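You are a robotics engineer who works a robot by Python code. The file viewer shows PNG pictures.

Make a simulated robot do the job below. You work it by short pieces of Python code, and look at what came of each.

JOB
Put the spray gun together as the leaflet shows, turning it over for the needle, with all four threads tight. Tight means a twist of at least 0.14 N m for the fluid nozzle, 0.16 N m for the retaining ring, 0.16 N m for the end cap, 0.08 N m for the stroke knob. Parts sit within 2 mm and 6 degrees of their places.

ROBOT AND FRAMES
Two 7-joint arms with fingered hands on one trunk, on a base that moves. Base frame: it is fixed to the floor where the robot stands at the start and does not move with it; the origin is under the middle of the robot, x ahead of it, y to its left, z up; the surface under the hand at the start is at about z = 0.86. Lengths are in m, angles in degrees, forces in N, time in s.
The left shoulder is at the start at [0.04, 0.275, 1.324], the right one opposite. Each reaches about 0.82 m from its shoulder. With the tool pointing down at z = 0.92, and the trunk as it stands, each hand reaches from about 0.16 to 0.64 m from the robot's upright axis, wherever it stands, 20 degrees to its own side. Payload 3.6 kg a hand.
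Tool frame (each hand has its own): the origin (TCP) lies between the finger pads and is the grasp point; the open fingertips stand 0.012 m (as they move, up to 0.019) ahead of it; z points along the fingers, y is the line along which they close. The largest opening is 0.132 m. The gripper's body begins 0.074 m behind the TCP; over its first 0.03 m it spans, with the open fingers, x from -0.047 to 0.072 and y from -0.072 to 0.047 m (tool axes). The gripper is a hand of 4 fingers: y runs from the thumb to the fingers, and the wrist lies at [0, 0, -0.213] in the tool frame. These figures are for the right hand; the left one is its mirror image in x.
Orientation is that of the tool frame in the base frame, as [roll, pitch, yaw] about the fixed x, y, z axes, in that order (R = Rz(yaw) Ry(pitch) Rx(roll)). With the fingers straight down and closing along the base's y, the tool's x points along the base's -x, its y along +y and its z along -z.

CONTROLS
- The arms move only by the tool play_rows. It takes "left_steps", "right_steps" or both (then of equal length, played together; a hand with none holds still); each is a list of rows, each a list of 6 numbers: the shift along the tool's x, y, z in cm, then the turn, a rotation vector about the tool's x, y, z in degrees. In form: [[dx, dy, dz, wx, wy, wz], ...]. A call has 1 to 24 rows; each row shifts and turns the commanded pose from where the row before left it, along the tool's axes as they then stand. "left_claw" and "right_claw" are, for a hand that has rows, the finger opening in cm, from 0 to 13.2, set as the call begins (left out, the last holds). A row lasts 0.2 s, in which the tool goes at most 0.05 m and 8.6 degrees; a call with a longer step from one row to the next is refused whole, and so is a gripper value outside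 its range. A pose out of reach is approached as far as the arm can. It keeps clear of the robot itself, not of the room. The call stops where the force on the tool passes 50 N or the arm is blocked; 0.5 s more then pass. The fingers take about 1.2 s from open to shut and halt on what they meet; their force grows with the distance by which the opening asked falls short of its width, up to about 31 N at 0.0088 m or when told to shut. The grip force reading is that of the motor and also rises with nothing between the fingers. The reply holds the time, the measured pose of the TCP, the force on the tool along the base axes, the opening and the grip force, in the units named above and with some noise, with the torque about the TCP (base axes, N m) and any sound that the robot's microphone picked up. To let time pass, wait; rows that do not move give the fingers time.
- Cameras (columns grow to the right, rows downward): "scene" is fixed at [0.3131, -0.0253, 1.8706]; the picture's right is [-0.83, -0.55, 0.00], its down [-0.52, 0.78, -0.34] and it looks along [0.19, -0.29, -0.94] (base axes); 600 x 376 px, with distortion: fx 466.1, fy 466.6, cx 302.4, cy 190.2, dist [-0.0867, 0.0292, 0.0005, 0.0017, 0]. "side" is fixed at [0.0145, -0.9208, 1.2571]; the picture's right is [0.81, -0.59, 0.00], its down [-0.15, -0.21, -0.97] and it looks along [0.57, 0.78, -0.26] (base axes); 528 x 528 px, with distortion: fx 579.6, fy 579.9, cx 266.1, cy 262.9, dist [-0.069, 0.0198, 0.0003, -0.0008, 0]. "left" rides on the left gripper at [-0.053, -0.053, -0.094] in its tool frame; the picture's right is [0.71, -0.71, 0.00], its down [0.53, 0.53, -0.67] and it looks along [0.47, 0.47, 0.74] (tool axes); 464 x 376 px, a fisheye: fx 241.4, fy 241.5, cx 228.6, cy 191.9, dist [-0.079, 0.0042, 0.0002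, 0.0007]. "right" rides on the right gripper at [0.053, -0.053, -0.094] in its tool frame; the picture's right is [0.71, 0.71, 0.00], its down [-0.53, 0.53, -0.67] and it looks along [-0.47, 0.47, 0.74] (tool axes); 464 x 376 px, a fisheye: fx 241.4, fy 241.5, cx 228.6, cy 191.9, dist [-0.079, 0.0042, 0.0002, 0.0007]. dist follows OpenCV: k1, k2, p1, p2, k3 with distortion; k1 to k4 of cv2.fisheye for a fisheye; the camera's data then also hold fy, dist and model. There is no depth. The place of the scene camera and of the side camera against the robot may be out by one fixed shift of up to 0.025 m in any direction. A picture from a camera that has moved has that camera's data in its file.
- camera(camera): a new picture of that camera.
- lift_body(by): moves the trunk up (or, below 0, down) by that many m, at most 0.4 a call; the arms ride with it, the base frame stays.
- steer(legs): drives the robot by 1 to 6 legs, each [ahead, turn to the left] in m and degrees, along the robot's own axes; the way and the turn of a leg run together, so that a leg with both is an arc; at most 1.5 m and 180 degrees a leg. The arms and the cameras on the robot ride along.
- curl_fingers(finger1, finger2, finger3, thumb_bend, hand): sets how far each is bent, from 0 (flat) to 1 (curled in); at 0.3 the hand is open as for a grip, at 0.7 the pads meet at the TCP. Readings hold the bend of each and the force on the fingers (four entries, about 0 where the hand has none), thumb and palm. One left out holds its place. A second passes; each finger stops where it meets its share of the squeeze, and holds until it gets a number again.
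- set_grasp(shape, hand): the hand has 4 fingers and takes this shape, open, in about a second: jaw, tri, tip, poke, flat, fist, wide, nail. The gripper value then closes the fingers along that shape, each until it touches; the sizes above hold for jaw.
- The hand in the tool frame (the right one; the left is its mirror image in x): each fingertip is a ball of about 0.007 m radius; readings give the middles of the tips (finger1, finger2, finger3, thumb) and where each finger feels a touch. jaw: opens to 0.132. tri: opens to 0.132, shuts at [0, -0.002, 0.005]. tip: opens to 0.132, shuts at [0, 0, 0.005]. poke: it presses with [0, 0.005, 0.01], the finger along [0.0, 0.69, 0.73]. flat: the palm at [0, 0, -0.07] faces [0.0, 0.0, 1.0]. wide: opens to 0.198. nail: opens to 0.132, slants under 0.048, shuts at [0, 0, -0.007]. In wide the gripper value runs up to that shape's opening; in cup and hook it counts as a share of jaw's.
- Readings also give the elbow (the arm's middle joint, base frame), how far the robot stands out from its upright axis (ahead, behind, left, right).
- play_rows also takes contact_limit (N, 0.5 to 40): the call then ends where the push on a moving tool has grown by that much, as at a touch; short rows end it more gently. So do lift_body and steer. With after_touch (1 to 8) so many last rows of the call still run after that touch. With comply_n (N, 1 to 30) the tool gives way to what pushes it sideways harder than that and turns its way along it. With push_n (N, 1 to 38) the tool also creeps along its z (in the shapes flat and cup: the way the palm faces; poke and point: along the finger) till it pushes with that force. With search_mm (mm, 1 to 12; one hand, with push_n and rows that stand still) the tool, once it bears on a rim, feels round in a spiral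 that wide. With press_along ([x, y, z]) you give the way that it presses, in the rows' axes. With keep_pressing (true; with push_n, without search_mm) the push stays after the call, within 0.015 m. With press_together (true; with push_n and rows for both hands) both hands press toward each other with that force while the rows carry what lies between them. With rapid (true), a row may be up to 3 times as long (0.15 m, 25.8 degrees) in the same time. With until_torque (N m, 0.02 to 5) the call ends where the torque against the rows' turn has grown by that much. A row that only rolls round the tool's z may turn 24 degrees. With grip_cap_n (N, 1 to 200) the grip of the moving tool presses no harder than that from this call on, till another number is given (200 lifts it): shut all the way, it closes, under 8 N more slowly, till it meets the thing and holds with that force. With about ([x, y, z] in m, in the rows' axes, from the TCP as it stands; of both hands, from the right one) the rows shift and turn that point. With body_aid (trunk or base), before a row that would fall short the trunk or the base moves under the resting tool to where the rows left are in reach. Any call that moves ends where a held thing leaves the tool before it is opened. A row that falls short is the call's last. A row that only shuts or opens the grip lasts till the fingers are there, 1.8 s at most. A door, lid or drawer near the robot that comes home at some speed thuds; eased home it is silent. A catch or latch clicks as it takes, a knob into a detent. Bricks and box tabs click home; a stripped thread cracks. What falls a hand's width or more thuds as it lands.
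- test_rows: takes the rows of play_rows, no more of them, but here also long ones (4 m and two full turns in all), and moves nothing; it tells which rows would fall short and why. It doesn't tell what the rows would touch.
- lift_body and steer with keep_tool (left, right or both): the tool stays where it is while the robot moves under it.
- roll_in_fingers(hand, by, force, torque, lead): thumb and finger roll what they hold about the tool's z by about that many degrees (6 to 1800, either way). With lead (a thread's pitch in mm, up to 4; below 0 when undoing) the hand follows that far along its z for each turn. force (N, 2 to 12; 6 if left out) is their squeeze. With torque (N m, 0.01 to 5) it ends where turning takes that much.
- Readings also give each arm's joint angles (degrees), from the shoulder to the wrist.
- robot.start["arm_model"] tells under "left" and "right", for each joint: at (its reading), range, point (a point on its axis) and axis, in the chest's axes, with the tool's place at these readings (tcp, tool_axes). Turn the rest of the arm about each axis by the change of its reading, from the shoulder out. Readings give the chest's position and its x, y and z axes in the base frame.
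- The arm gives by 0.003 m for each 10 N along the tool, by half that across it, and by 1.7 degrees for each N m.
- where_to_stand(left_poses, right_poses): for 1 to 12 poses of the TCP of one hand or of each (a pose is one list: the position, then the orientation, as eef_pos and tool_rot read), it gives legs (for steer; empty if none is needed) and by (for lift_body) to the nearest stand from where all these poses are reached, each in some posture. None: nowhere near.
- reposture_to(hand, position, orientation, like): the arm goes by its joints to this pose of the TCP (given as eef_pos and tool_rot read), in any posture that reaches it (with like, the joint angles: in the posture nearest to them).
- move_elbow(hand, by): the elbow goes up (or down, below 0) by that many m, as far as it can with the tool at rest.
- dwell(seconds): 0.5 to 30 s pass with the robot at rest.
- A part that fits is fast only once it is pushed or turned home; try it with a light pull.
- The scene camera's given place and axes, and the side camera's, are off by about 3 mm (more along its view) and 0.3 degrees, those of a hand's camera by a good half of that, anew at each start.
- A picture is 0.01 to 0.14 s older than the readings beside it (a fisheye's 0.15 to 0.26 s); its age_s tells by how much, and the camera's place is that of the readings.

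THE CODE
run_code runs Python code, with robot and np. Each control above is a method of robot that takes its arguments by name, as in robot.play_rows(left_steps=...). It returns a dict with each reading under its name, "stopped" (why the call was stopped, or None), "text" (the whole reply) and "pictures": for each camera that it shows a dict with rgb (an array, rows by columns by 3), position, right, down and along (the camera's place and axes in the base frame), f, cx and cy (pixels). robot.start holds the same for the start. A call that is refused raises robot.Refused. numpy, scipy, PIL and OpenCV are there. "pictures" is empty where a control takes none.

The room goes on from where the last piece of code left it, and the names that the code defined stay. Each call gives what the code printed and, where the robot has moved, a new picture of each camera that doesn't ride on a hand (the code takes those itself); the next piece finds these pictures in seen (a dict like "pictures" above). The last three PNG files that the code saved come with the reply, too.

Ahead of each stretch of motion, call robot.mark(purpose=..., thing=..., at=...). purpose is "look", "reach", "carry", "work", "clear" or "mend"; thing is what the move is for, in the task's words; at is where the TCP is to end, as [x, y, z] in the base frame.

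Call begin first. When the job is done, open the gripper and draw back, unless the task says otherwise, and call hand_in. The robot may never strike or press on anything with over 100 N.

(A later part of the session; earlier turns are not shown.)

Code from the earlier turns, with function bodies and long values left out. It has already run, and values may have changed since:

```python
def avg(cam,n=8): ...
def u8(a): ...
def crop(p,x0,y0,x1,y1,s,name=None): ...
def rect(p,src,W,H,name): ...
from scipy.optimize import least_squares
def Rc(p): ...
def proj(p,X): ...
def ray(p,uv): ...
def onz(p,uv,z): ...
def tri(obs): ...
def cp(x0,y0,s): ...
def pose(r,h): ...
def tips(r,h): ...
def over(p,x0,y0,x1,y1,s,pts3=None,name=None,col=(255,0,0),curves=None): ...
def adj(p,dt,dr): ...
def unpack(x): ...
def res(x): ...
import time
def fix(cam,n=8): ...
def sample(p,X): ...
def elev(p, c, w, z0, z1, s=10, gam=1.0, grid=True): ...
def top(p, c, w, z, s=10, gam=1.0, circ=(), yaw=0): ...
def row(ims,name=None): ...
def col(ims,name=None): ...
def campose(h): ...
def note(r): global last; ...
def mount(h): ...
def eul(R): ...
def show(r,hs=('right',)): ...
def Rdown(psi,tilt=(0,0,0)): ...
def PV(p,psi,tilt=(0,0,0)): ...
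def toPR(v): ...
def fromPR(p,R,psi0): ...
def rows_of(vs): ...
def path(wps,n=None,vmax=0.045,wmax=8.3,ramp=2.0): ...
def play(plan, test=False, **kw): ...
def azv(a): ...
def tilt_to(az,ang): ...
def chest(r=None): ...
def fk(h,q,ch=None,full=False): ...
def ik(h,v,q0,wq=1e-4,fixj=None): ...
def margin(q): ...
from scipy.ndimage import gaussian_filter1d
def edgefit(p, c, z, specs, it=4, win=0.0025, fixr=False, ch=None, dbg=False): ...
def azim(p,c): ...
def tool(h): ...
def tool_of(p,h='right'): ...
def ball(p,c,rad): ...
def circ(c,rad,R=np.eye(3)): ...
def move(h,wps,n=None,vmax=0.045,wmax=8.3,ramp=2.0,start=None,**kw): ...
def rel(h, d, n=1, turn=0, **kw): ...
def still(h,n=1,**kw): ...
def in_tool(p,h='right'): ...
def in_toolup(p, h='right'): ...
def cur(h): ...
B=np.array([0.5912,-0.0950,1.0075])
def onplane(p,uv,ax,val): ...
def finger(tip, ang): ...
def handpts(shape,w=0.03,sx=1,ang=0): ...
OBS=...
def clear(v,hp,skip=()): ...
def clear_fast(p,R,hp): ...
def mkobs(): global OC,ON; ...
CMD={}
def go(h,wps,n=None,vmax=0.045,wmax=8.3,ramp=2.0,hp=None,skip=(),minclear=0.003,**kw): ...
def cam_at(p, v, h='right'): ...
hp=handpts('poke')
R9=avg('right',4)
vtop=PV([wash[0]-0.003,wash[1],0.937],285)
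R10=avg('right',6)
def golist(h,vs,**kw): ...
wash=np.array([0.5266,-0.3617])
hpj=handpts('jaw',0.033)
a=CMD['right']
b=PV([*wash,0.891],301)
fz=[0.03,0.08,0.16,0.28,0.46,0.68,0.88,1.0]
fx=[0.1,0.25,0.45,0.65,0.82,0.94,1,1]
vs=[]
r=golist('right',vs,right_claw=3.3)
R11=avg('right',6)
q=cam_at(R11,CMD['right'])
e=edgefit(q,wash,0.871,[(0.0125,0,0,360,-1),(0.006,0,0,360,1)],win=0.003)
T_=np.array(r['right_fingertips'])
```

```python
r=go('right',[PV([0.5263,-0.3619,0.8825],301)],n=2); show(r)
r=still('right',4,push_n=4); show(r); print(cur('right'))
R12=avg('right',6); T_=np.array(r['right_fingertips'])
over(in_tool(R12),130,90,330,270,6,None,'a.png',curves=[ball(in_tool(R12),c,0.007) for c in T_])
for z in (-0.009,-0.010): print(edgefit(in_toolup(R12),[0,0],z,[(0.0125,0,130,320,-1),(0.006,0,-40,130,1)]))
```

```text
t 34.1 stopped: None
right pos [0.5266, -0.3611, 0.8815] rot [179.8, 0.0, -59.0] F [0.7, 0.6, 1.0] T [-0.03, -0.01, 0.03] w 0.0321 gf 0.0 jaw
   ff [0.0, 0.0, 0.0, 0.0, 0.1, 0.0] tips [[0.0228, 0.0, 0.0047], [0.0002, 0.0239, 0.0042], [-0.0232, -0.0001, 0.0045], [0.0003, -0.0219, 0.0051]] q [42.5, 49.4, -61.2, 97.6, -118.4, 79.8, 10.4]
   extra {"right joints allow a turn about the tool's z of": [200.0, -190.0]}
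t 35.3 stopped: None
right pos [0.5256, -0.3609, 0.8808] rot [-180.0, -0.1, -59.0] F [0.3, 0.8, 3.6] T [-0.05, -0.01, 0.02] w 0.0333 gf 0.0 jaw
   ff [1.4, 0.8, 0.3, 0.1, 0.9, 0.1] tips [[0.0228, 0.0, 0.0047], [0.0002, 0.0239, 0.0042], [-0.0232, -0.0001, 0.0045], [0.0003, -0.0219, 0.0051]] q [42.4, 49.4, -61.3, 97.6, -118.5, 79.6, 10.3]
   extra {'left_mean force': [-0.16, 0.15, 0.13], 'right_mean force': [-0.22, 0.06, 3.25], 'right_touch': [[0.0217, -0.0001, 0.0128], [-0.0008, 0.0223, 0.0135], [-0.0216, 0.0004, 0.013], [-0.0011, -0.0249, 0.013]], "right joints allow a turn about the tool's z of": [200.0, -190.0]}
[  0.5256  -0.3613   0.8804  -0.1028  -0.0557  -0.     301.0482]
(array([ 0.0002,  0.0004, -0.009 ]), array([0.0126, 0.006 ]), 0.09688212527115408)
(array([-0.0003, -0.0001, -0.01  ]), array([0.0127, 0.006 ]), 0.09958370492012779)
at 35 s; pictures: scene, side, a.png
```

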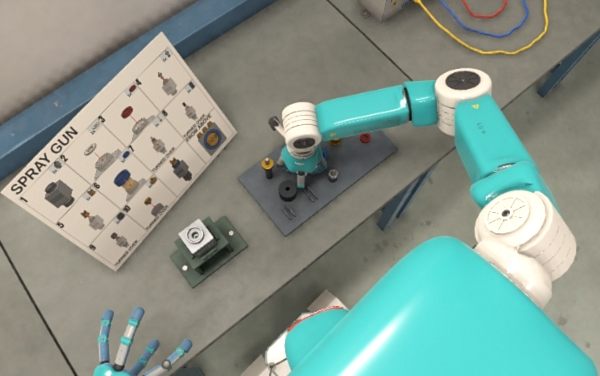

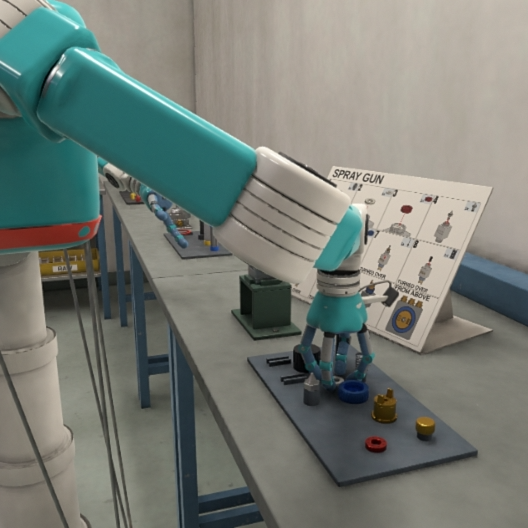

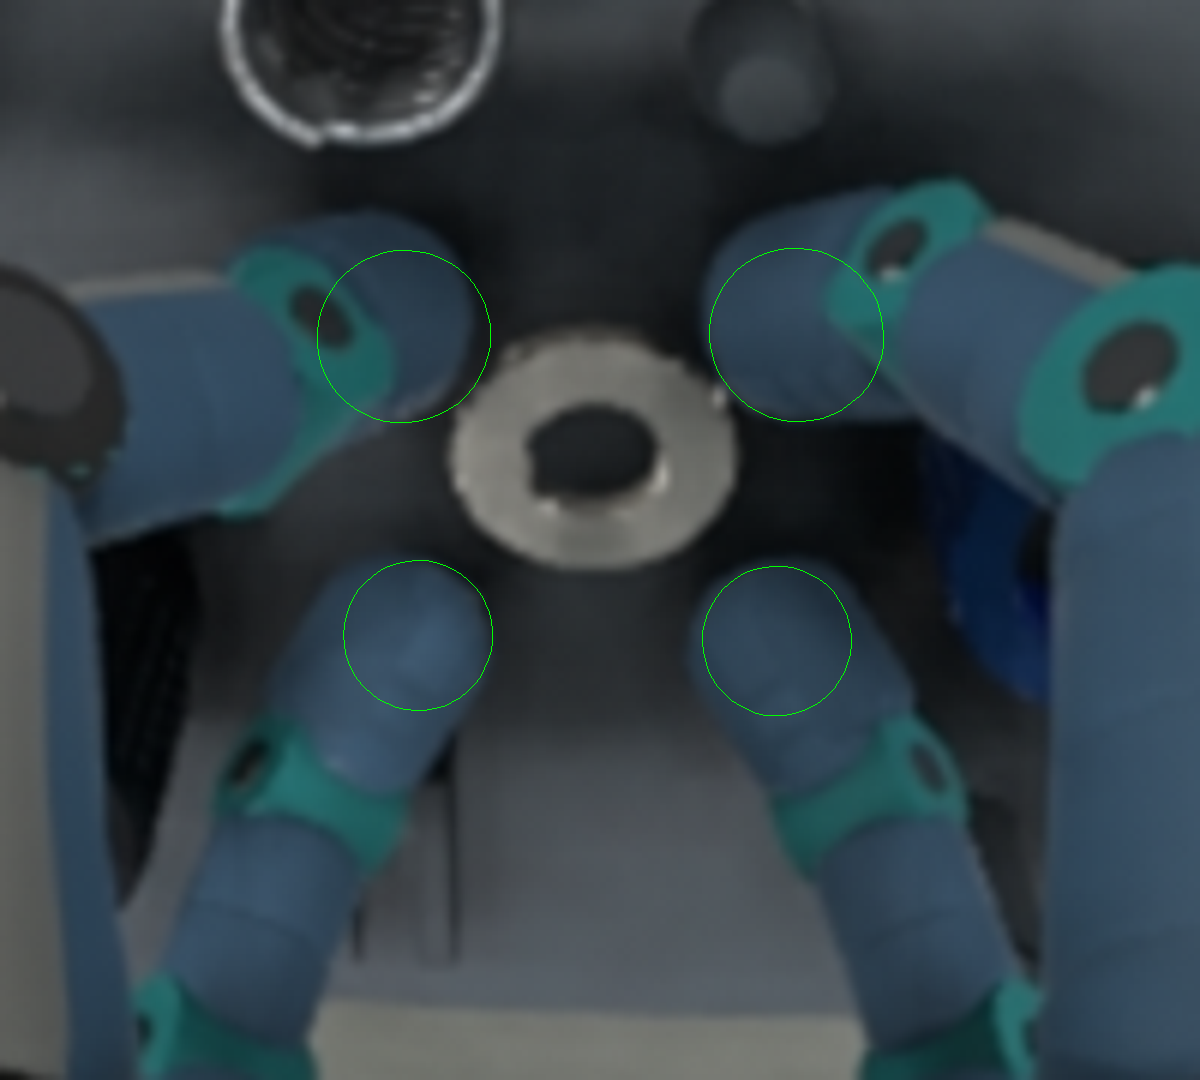

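```python
r=still('right',6,right_claw=0,grip_cap_n=5,push_n=4); show(r); print(cur('right'))
R13=avg('right',4)
CMD['right'][2]=0.8803
if 0.018<r['right_gripper_width']<0.03 and r['right_grasp_force']>2:
    r=go('right',[PV([0.5263,-0.3619,0.897],301)],n=3); show(r); print(cur('right'))
R14=avg('right',4)
row([top(in_toolup(p),(0,0),0.022,-0.0095,11,0.8,(0.0125,0.006)) for p in (R12,R13,R14)],'a.png')
for p in (R12,R13,R14): print(edgefit(in_toolup(p),[0,0],-0.0095,[(0.0125,0,200,250,-1),(0.006,0,-40,130,1)],fixr=True))
```

```text
t 36.8 stopped: None
right pos [0.5253, -0.3609, 0.8816] rot [-180.0, -0.1, -59.0] F [-0.2, -0.2, 4.4] T [-0.03, -0.04, -0.01] w 0.0146 gf 5.2 jaw
   ff [6.5, 4.6, 3.7, 0.1, 3.2, 0.0] tips [[0.0134, 0.0004, 0.0054], [-0.0002, 0.0141, 0.0055], [-0.0139, -0.0003, 0.005], [-0.0008, -0.0107, 0.0035]] q [42.5, 49.5, -61.2, 97.7, -118.5, 79.7, 10.5]
   extra {'left_mean force': [-0.26, -0.19, -0.18], 'right_mean force': [-0.06, -0.19, 4.55], 'right_touch': [[0.0125, -0.0017, 0.0121], [0.0011, 0.0131, 0.0111], [-0.0123, 0.0024, 0.0124], [-0.0017, -0.0108, 0.0115]], "right joints allow a turn about the tool's z of": [200.0, -190.0]}
[  0.5259  -0.3621   0.8812  -0.1348  -0.0862  -0.     301.0061]
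(array([-0.0001,  0.0001, -0.0095]), array([0.0125, 0.006 ]), 0.09364974237796717)
(array([-0.0012,  0.0012, -0.0095]), array([0.0125, 0.006 ]), 0.4797032612899577)
(array([-0.0003,  0.0002, -0.0095]), array([0.0125, 0.006 ]), 0.9351565047373687)
at 37 s; pictures: scene, side, a.png
```

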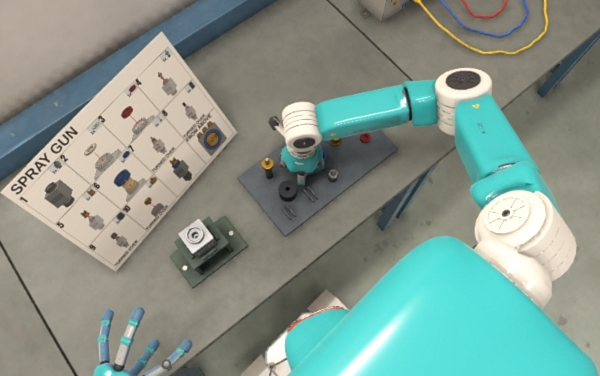

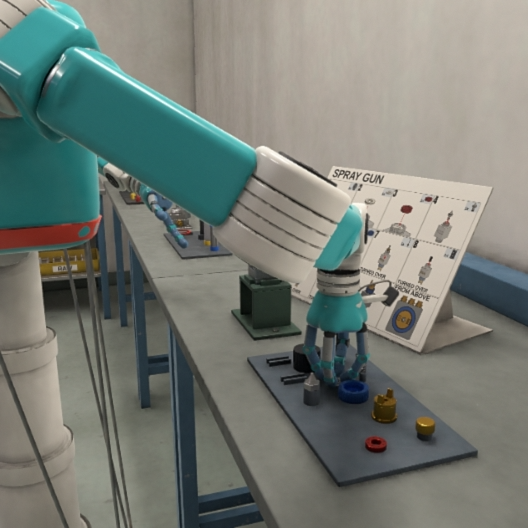

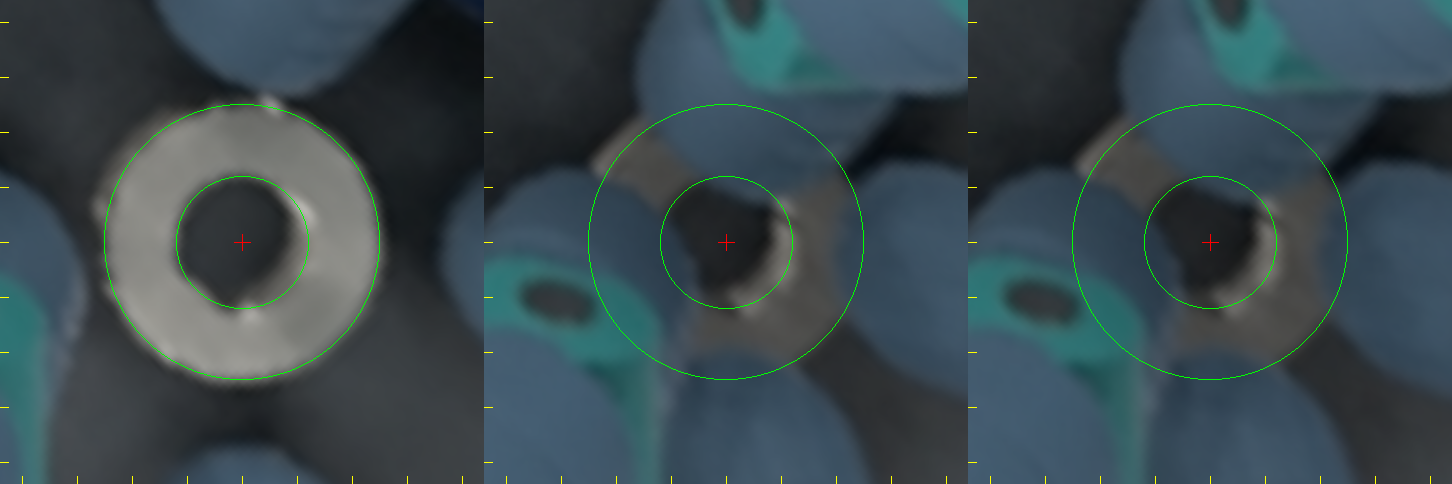

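```python
CMD['right'][2]=0.881
r=go('right',[PV([0.5263,-0.3619,0.887],301)],n=3); show(r); print(cur('right'))
R14=avg('right',4)
r=note(robot.dwell(seconds=1.5)); show(r)
R15=avg('right',4); D15=fix('side',4)
row([top(in_toolup(p),(0,0),0.022,-0.0115,11,0.6,(0.0125,0.006)) for p in (R13,R14,R15)],'a.png')
crop(D15,305,345,375,405,14,'b.png')
```

```text
t 37.7 stopped: None
right pos [0.5258, -0.3613, 0.8853] rot [179.8, 0.0, -58.9] F [0.3, -0.8, 0.5] T [-0.02, -0.01, -0.01] w 0.0144 gf 5.2 jaw
   ff [4.5, 3.6, 3.4, 0.0, 2.9, 0.1] tips [[0.0134, 0.0004, 0.0054], [-0.0002, 0.0141, 0.0055], [-0.0139, -0.0003, 0.005], [-0.0008, -0.0107, 0.0035]] q [42.7, 49.8, -61.1, 98.3, -118.1, 80.1, 10.7]
   extra {'right_touch': [[0.0121, -0.0009, 0.0124], [0.0009, 0.0132, 0.0121], [-0.012, 0.0022, 0.0124], [-0.0018, -0.0111, 0.0113]], "right joints allow a turn about the tool's z of": [200.0, -190.0]}
[  0.5258  -0.3616   0.8851  -0.1366   0.0789   0.     301.0557]
t 39.2 stopped: None
right pos [0.5259, -0.3614, 0.8853] rot [179.8, 0.0, -58.9] F [-0.7, -0.2, -0.3] T [0.02, 0.0, -0.01] w 0.0144 gf 5.3 jaw
   ff [4.5, 3.7, 3.6, 0.1, 2.9, 0.1] tips [[0.0134, 0.0004, 0.0054], [-0.0002, 0.0141, 0.0055], [-0.0139, -0.0003, 0.005], [-0.0008, -0.0107, 0.0035]] q [42.7, 49.8, -61.1, 98.2, -118.1, 80.2, 10.6]
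   extra {'left_mean force': [-0.01, -0.11, 0.13], 'right_mean force': [-0.01, -0.07, -0.14], 'right_touch': [[0.0117, -0.0008, 0.0116], [0.0013, 0.0132, 0.0118], [-0.0117, 0.0025, 0.0121], [-0.0025, -0.0108, 0.0119]]}
at 39 s; pictures: scene, side, a.png, b.png
```

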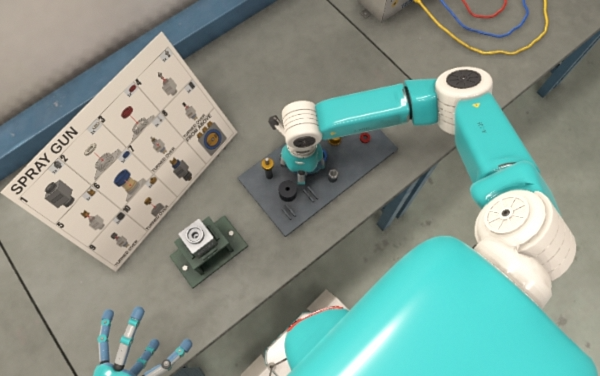

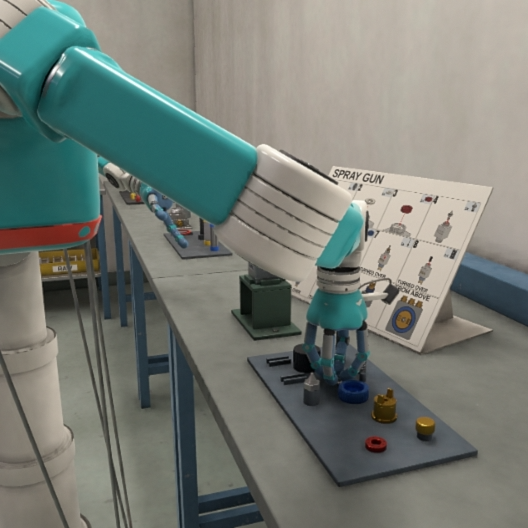

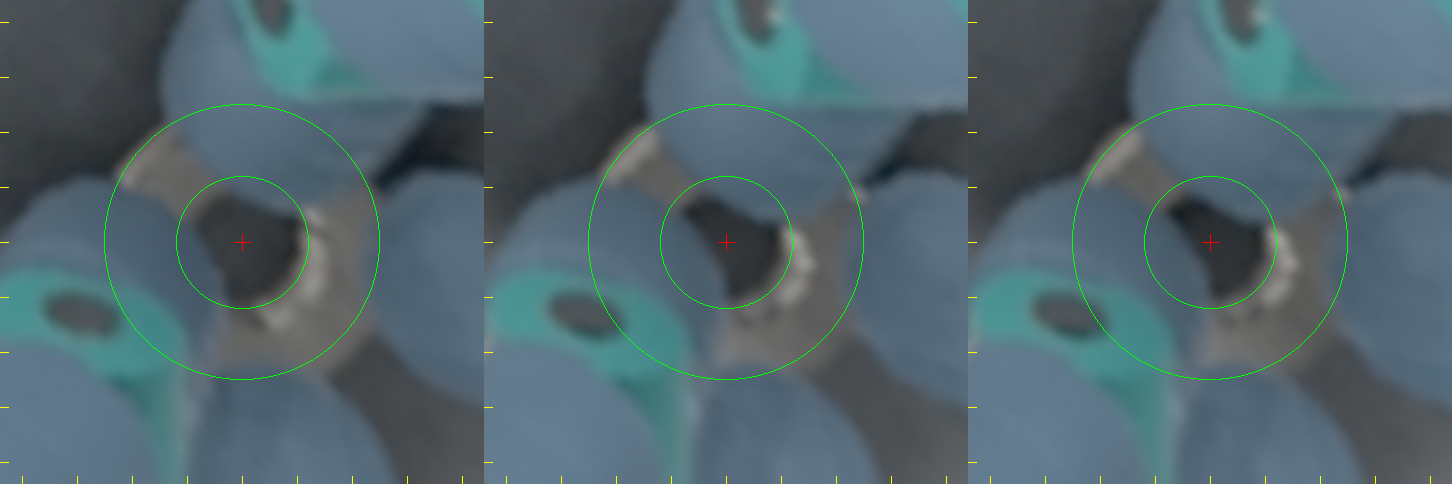

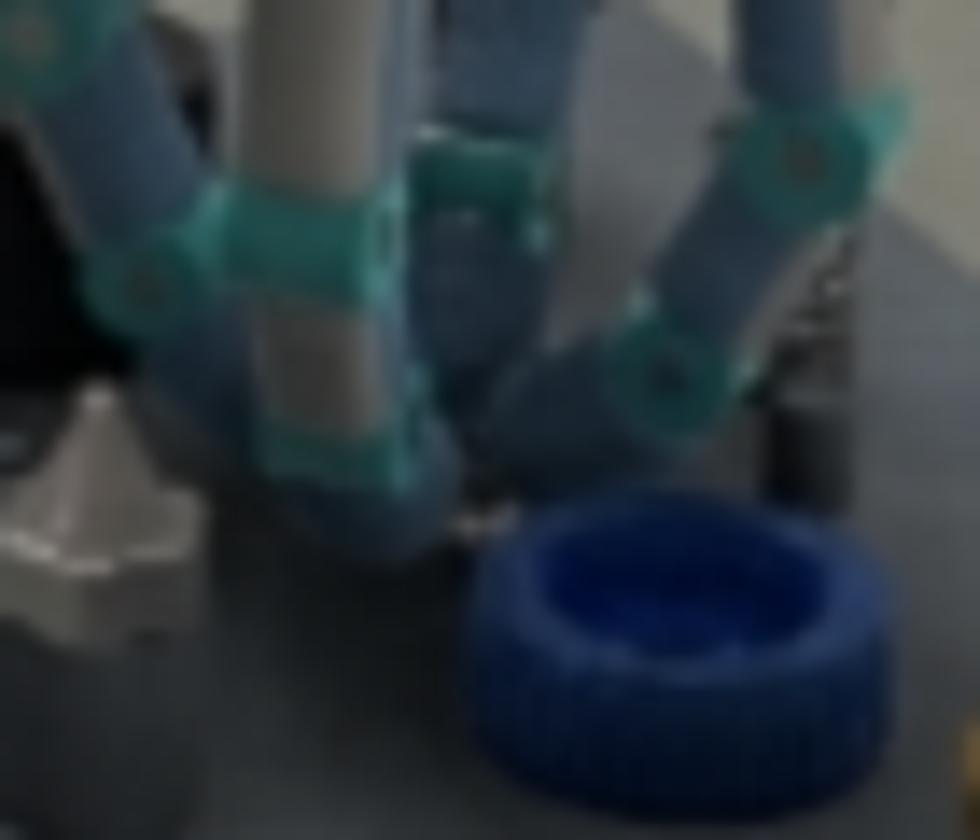

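```python
robot.mark(purpose='carry',thing='white seal',at=[0.5915,-0.095,1.021])
OBS['body']=((0.5915,-0.095),0.036,0.94,0.997); OBS['neck']=((0.5915,-0.095),0.016,0.99,1.0075); OBS['stand']=((0.5915,-0.095),0.056,0.86,0.953); mkobs()
r=go('right',[PV([0.5263,-0.3619,0.93],301),PV([0.53,-0.30,1.015],301),PV([0.565,-0.17,1.066],301),PV([0.5915,-0.095,1.066],301)],vmax=0.028,ramp=3,hp=handpts('jaw',0.015,ang=45)); show(r); print(cur('right'))
time.sleep(0.5)
R16=avg('right',8); print(cur('right'))
crop(R16,130,50,330,250,6,'a.png')
q=cam_at(R16,CMD['right'])
row([top(q,B,0.035,1.0075,10,0.7,(0.016,0.013),-17.3),top(q,B,0.035,0.9967,10,0.7,(),-17.3)],'b.png')
```

```text
clearance (np.float64(0.008508961471023488), 'endcap') rows 17
t 43.0 stopped: None
right pos [0.5919, -0.0939, 1.065] rot [179.7, -0.1, -58.9] F [0.5, -0.5, -0.1] T [0.01, -0.02, 0.01] w 0.0144 gf 5.5 jaw
   ff [3.8, 3.2, 3.5, 0.1, 2.6, 0.1] tips [[0.0134, 0.0004, 0.0054], [-0.0002, 0.0141, 0.0055], [-0.0139, -0.0003, 0.005], [-0.0008, -0.0107, 0.0035]] q [76.1, 16.5, -62.6, 84.7, -104.7, 98.5, 36.1]
   extra {'right_touch': [[0.0121, -0.0008, 0.0124], [0.0008, 0.0133, 0.0117], [-0.0126, 0.001, 0.0127], [-0.0014, -0.012, 0.0112]], "right joints allow a turn about the tool's z of": [140.0, -210.0]}
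[  0.5913  -0.0943   1.0644  -0.1965   0.101    0.     301.0076]
[  0.5913  -0.0943   1.0644  -0.1965   0.101    0.     301.0076]
at 43 s; pictures: scene, side, a.png, b.png
```

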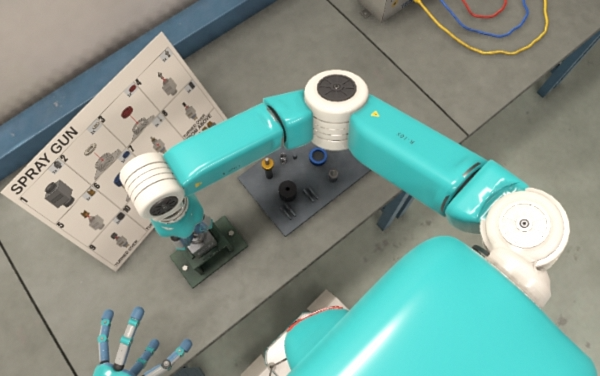

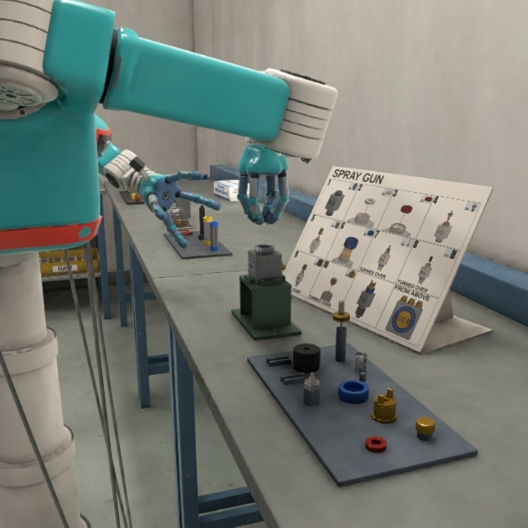

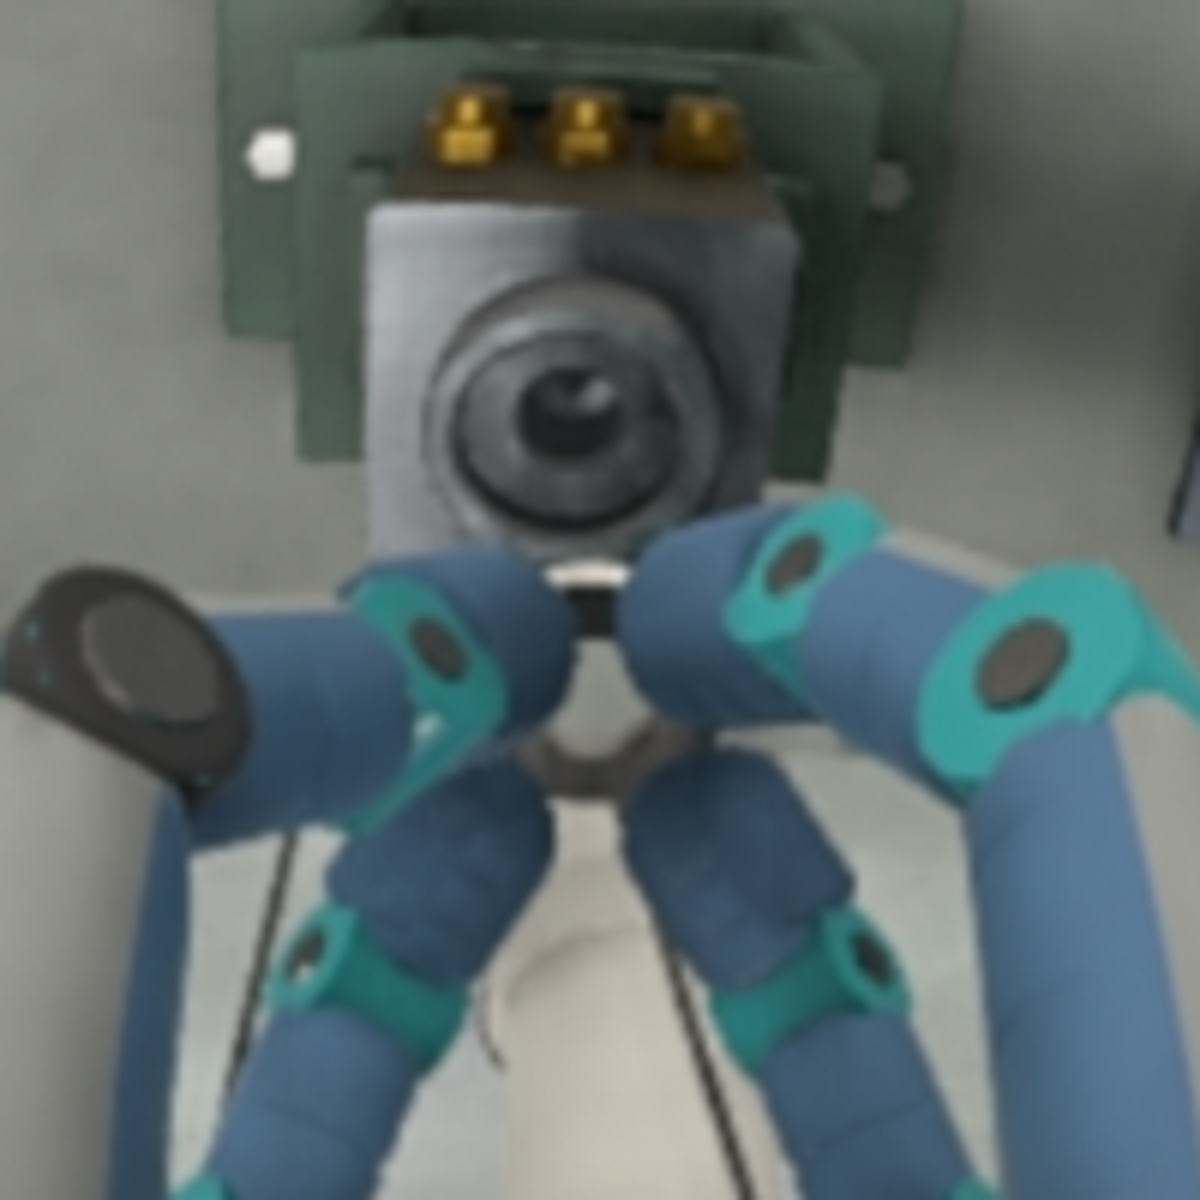

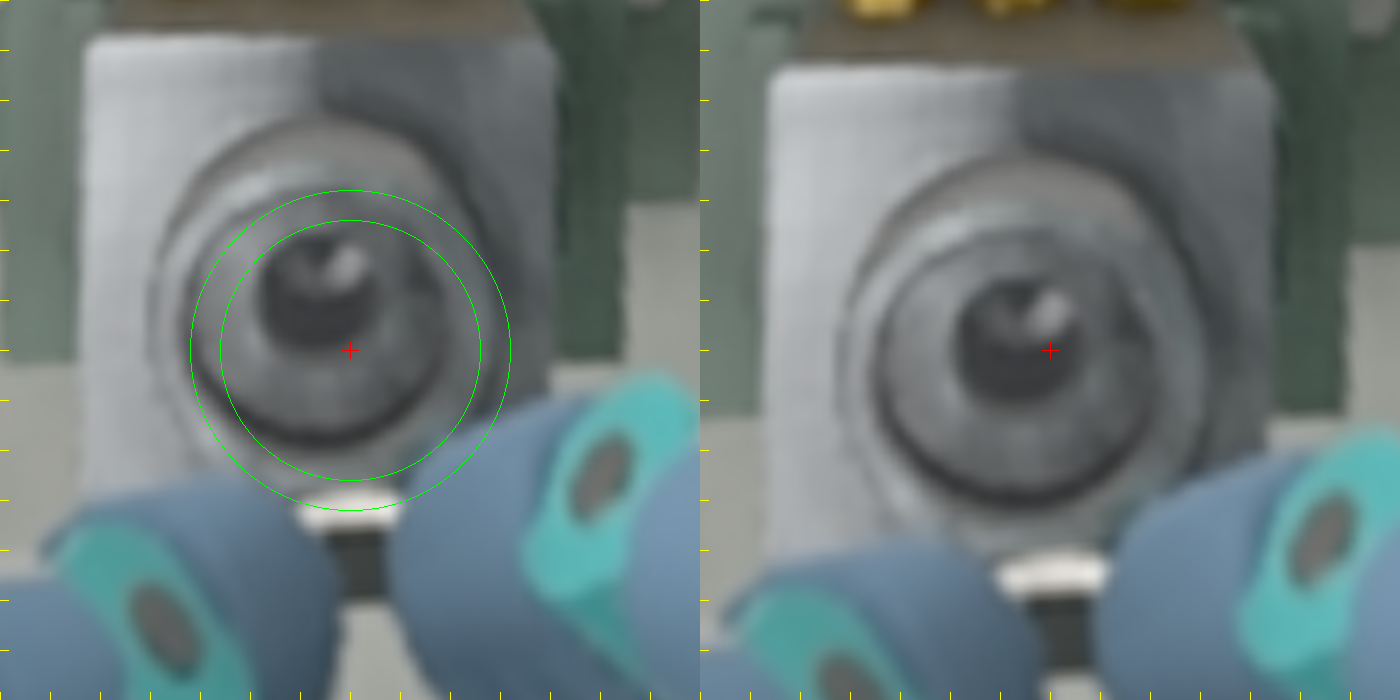

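```python
def linepts(p,c,z,yaw,side,half=0.025,t0=-0.018,t1=0.018,win=0.003,sg=0):
    # edge of a square face; side: 0 far(+u),1 left(+v),2 near,3 right. returns offsets along the outward normal
    n=azv(yaw+90*side); t=azv(yaw+90*side+90); ts=np.linspace(t0,t1,19); rr=half+np.linspace(-win,win,61)
    X=np.array([c[0],c[1],z])+ts[:,None,None]*t+rr[None,:,None]*n
    g=gaussian_filter1d(sample(p,X),2.5,axis=1,order=1,mode='nearest')
    g=np.linalg.norm(g,axis=2) if sg==0 else sg*g.mean(2)
    o=rr[np.argmax(g,1)]
    s_=least_squares(lambda x:(o-x[0]/1e3-x[1]*ts)*1e3,[np.median(o)*1e3,0],loss='soft_l1',f_scale=0.1)
    return s_.x[0]/1e3,np.degrees(s_.x[1]),np.median(np.abs(s_.fun))
m=cur('right'); vv=CMD['right'].copy(); vv[2]=m[2]; vv[3:6]=m[3:6]
q=cam_at(R16,vv); c=np.array([0.5942,-0.0928])
for z in (0.9957,0.9967,0.9977):
    print(z,[np.round(linepts(q,c,z,-17.3,sd_,t0=a,t1=b),4) for sd_,a,b in ((0,0.002,0.02),(1,-0.02,0.015),(3,-0.012,0.018))])
for z in (1.0065,1.0075,1.0085): print('rim',edgefit(q,c,z,[(0.0135,0,70,250,1)],win=0.0015),edgefit(q,c,z,[(0.0135,0,-70,50,1)],win=0.0015,fixr=True))
for z in (1.000,1.002,1.004): print('bore',edgefit(q,c,z,[(0.0062,0,40,290,1)],win=0.0015))
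D16=fix('side',8); L16=avg('left',8)
row([top(q,c,0.03,1.0075,11,0.7,(0.0165,0.0135),-17.3),top(in_toolup(R16),(0,0),0.03,-0.0115,11,0.6,(0.0125,0.006),45)],'a.png')
row([elev(D16,c,0.04,0.98,1.08,9,0.7),elev(L16,c,0.04,0.98,1.08,9,0.6)],'b.png')
```

```text
0.9957 [array([0.026 , 0.9799, 0.0751]), array([0.025 , 0.9883, 0.1531]), array([0.0253, 1.0464, 0.1294])]
0.9967 [array([0.0263, 0.9755, 0.077 ]), array([0.0249, 1.1486, 0.1409]), array([0.0251, 0.895 , 0.1424])]
0.9977 [array([0.0266, 1.0392, 0.0743]), array([0.0247, 0.7486, 0.1813]), array([0.025 , 0.8104, 0.1674])]
rim (array([ 0.5956, -0.093 ,  1.0065]), array([0.0138]), 0.19450564542801765) (array([ 0.5952, -0.0928,  1.0065]), array([0.0135]), 0.1391709070849697)
rim (array([ 0.5961, -0.0931,  1.0075]), array([0.0137]), 0.18793495017659437) (array([ 0.5955, -0.0929,  1.0075]), array([0.0135]), 0.11275122458910114)
rim (array([ 0.5966, -0.0933,  1.0085]), array([0.0136]), 0.2174189348489175) (array([ 0.5959, -0.093 ,  1.0085]), array([0.0135]), 0.10737391387976615)
bore (array([ 0.5947, -0.0928,  1.    ]), array([0.0064]), 0.2944403887676517)
bore (array([ 0.5956, -0.0931,  1.002 ]), array([0.0063]), 0.27243147881163576)
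bore (array([ 0.5965, -0.0933,  1.004 ]), array([0.0062]), 0.24753986556359928)
at 43 s; pictures: a.png, b.png
```

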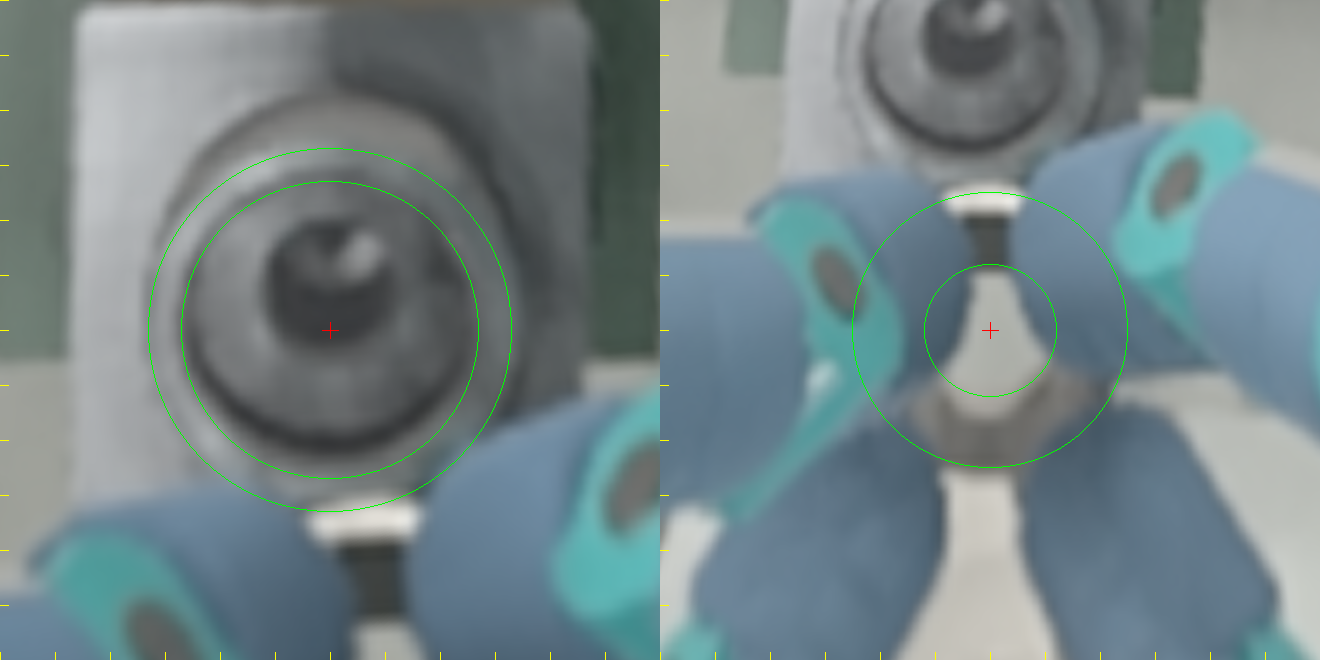

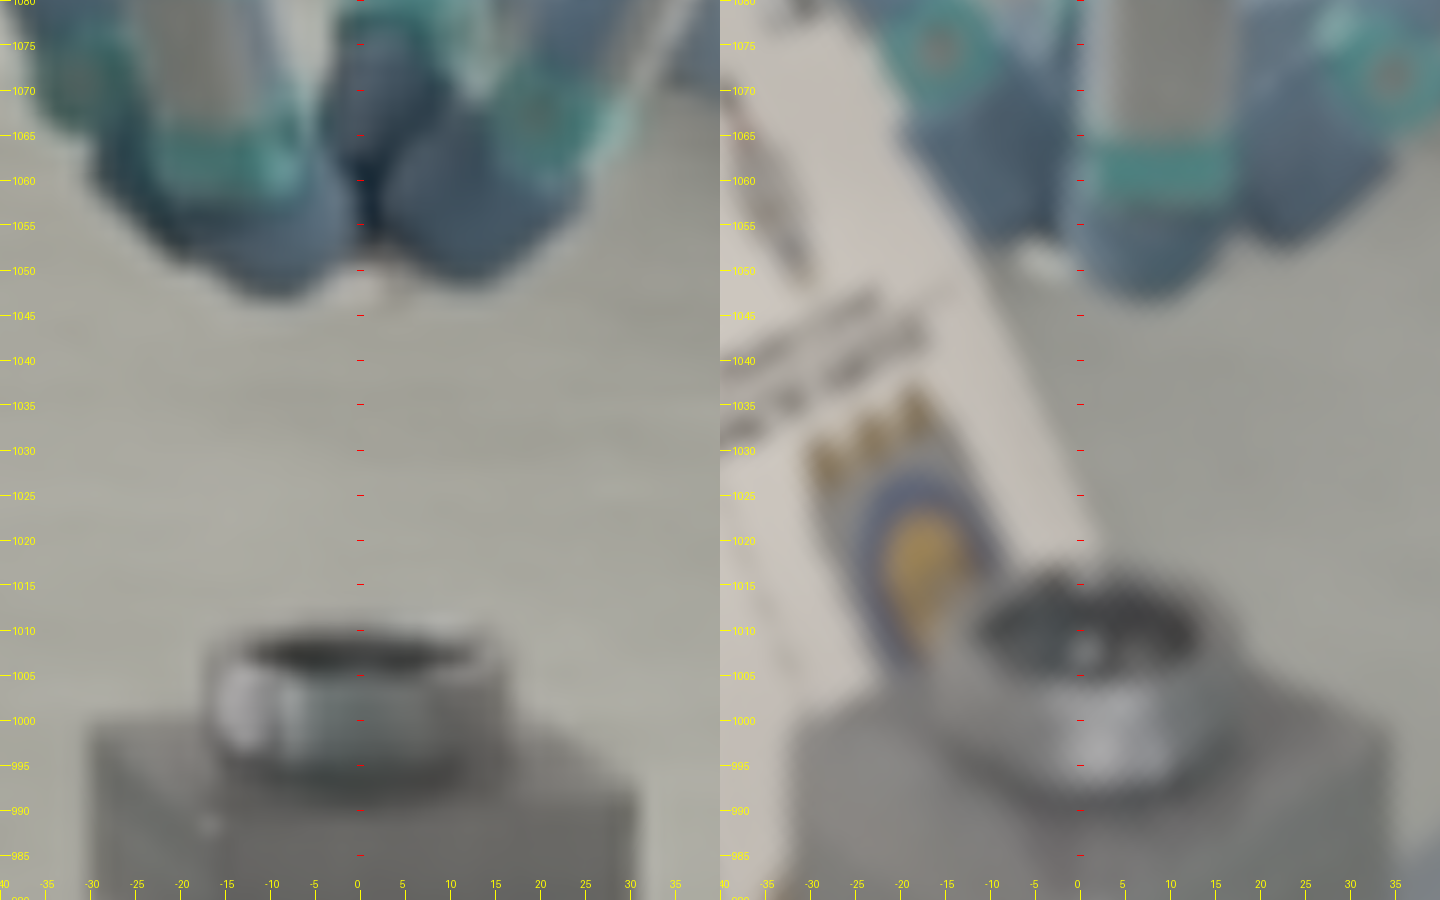

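```python
CMD['right'][2]=1.0647
B=np.array([0.5954,-0.0931,1.0075]); BY=-18.3
r=go('right',[PV([0.5957,-0.0932,1.026],301)],n=5); show(r); time.sleep(0.3); m=cur('right'); print(m)
R17=avg('right',8); D17=fix('side',10); L17=avg('left',10)
vv=CMD['right'].copy(); vv[3:6]=m[3:6]; q=cam_at(R17,vv)
for z in (0.9957,0.9967,0.9977):
    print(z,[np.round(linepts(q,B,z,BY,sd_,t0=a,t1=b),4) for sd_,a,b in ((0,-0.02,0.02),(1,-0.022,-0.012),(3,0.012,0.022))])
row([top(q,B,0.03,1.0075,11,0.7,(0.0165,0.0135),BY),top(q,B,0.03,0.9967,11,0.7,(0.0165,0.025),BY)],'a.png')
row([elev(D17,B,0.04,0.98,1.05,10,0.7),elev(L17,B,0.04,0.98,1.05,10,0.6)],'b.png')
```

```text
t 44.5 stopped: None
right pos [0.5947, -0.0919, 1.0256] rot [179.8, 0.0, -58.9] F [1.3, 0.1, 0.3] T [0.03, 0.04, 0.0] w 0.0144 gf 4.8 jaw
   ff [3.7, 3.2, 3.4, 0.0, 2.7, 0.0] tips [[0.0134, 0.0004, 0.0054], [-0.0002, 0.0141, 0.0055], [-0.0139, -0.0003, 0.005], [-0.0008, -0.0107, 0.0035]] q [73.3, 15.1, -65.5, 81.9, -107.6, 94.6, 34.3]
   extra {'right_touch': [[0.0128, -0.0014, 0.0117], [0.0005, 0.0133, 0.0116], [-0.0117, 0.0006, 0.0122], [-0.0002, -0.0112, 0.0112]], "right joints allow a turn about the tool's z of": [150.0, -200.0]}
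[  0.5948  -0.0925   1.0253  -0.1442   0.1099   0.     301.0931]
0.9957 [array([ 0.0246, -0.8418,  0.0852]), array([0.0242, 1.8621, 0.0258]), array([0.0264, 0.6773, 0.0826])]
0.9967 [array([ 0.025 , -0.7493,  0.0545]), array([0.0241, 1.8625, 0.0319]), array([0.0262, 0.2935, 0.0746])]
0.9977 [array([ 0.0254, -0.6827,  0.0813]), array([0.024 , 2.2389, 0.0277]), array([0.026 , 0.2589, 0.1113])]
at 44 s; pictures: scene, side, a.png, b.png
```

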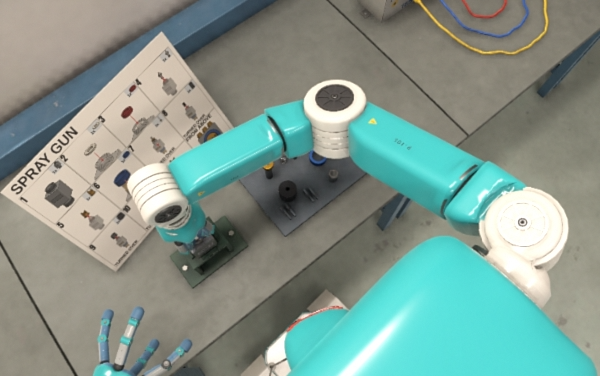

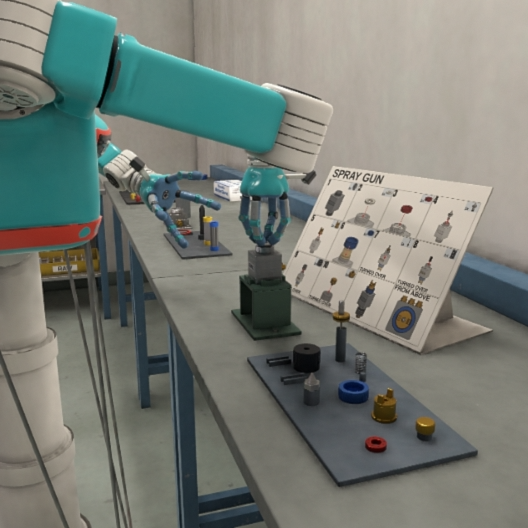

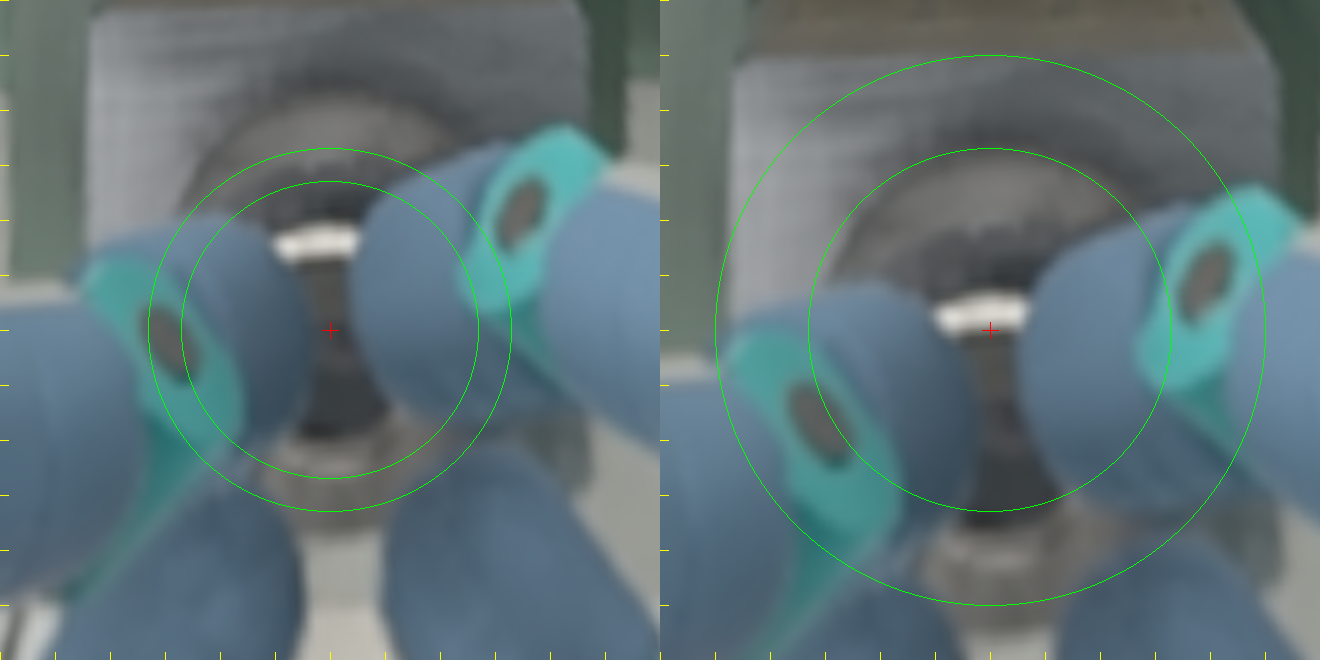

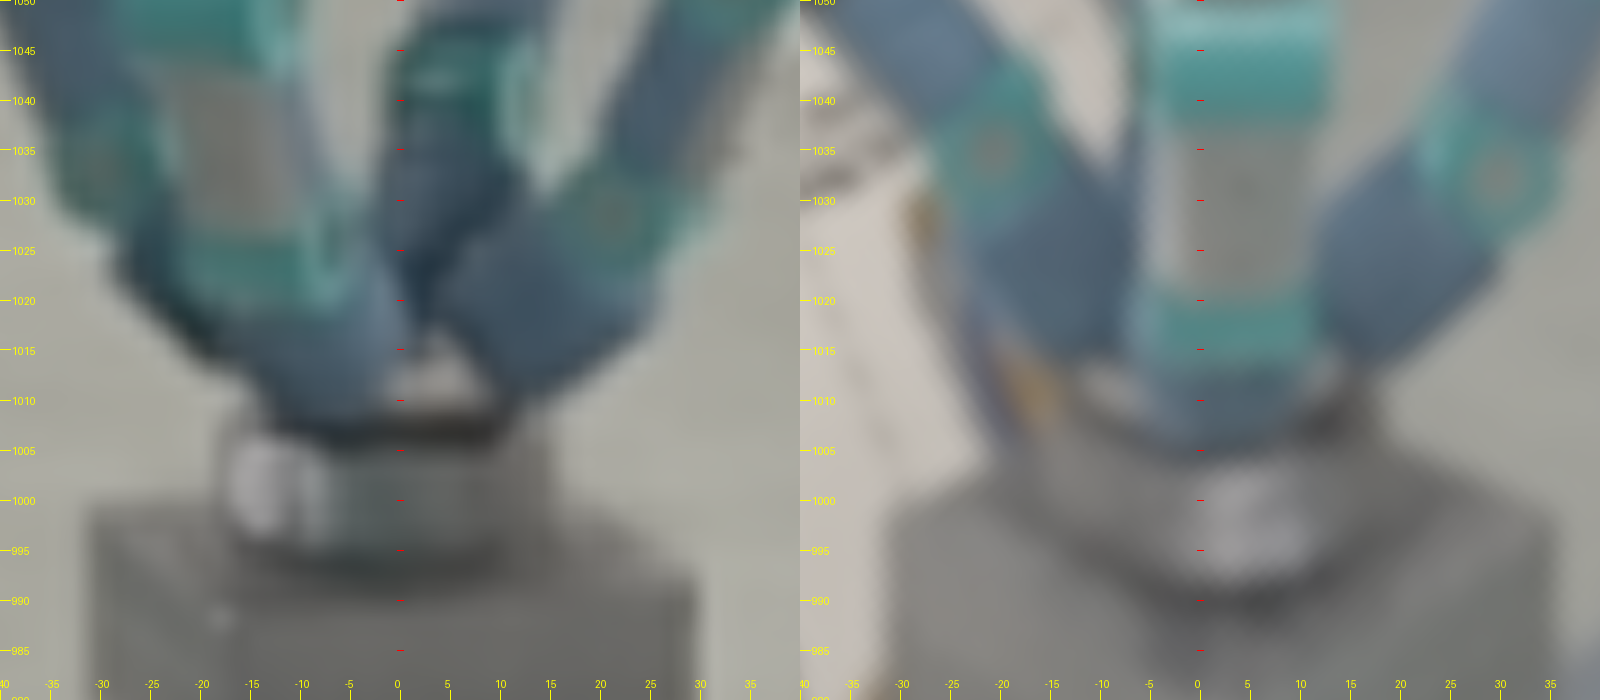

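```python
U=azv(BY); V=azv(BY+90)
t=CMD['right'].copy(); t[:3]+=0.0007*U-0.0012*V; t[2]-=0.002
r=go('right',[t],n=2)
r=still('right',4,push_n=2); show(r); time.sleep(0.3); m=cur('right'); print(m)
def look(tag=''):
    global Rl,Dl,Ll
    Rl=avg('right',8); Dl=fix('side',10); Ll=avg('left',10)
look(); R18=Rl
vv=CMD['right'].copy(); vv[2]=m[2]; vv[3:6]=m[3:6]; q=cam_at(R18,vv); c=vv[:3]
for z in (0.9957,0.9967,0.9977):
    print(z,[np.round(linepts(q,c,z,BY,sd_,t0=a,t1=b),4) for sd_,a,b in ((0,-0.02,0.02),(1,-0.022,-0.012),(3,0.012,0.022))])
row([top(q,c,0.03,1.0075,11,0.7,(0.0165,0.0135),BY),top(q,c,0.03,0.9967,11,0.7,(0.0165,0.025),BY)],'a.png')
row([elev(Dl,B,0.04,0.98,1.05,10,0.7),elev(Ll,B,0.04,0.98,1.05,10,0.6)],'b.png')
```

```text
t 46.4 stopped: None
right pos [0.5953, -0.0927, 1.02] rot [179.8, -0.1, -58.9] F [1.1, -0.4, 1.2] T [-0.01, -0.03, -0.01] w 0.0144 gf 4.8 jaw
   ff [4.4, 3.2, 3.6, 0.0, 2.8, 0.0] tips [[0.0134, 0.0004, 0.0054], [-0.0002, 0.0141, 0.0055], [-0.0139, -0.0003, 0.005], [-0.0008, -0.0107, 0.0035]] q [72.9, 15.1, -65.9, 81.7, -107.9, 94.1, 34.1]
   extra {'left_mean force': [0.06, 0.08, 0.15], 'right_mean force': [-0.16, 0.13, 0.39], 'right_touch': [[0.0114, -0.0011, 0.0121], [-0.0003, 0.0131, 0.0119], [-0.0122, 0.0013, 0.0119], [-0.0008, -0.0107, 0.011]], "right joints allow a turn about the tool's z of": [150.0, -200.0]}
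[  0.5956  -0.0935   1.0204  -0.1805   0.0842   0.     301.0663]
0.9957 [array([ 0.0256, -7.416 ,  0.6976]), array([0.0255, 1.5014, 0.0579]), array([ 0.0261, -3.3668,  0.1617])]
0.9967 [array([ 0.0261, -7.2415,  0.7507]), array([0.0254, 1.6669, 0.0386]), array([ 0.0266, -5.5622,  0.2114])]
0.9977 [array([ 0.0263, -6.7067,  0.6522]), array([0.0251, 1.1083, 0.0331]), array([ 0.0277, -9.2495,  0.3778])]
at 46 s; pictures: scene, side, a.png, b.png
```

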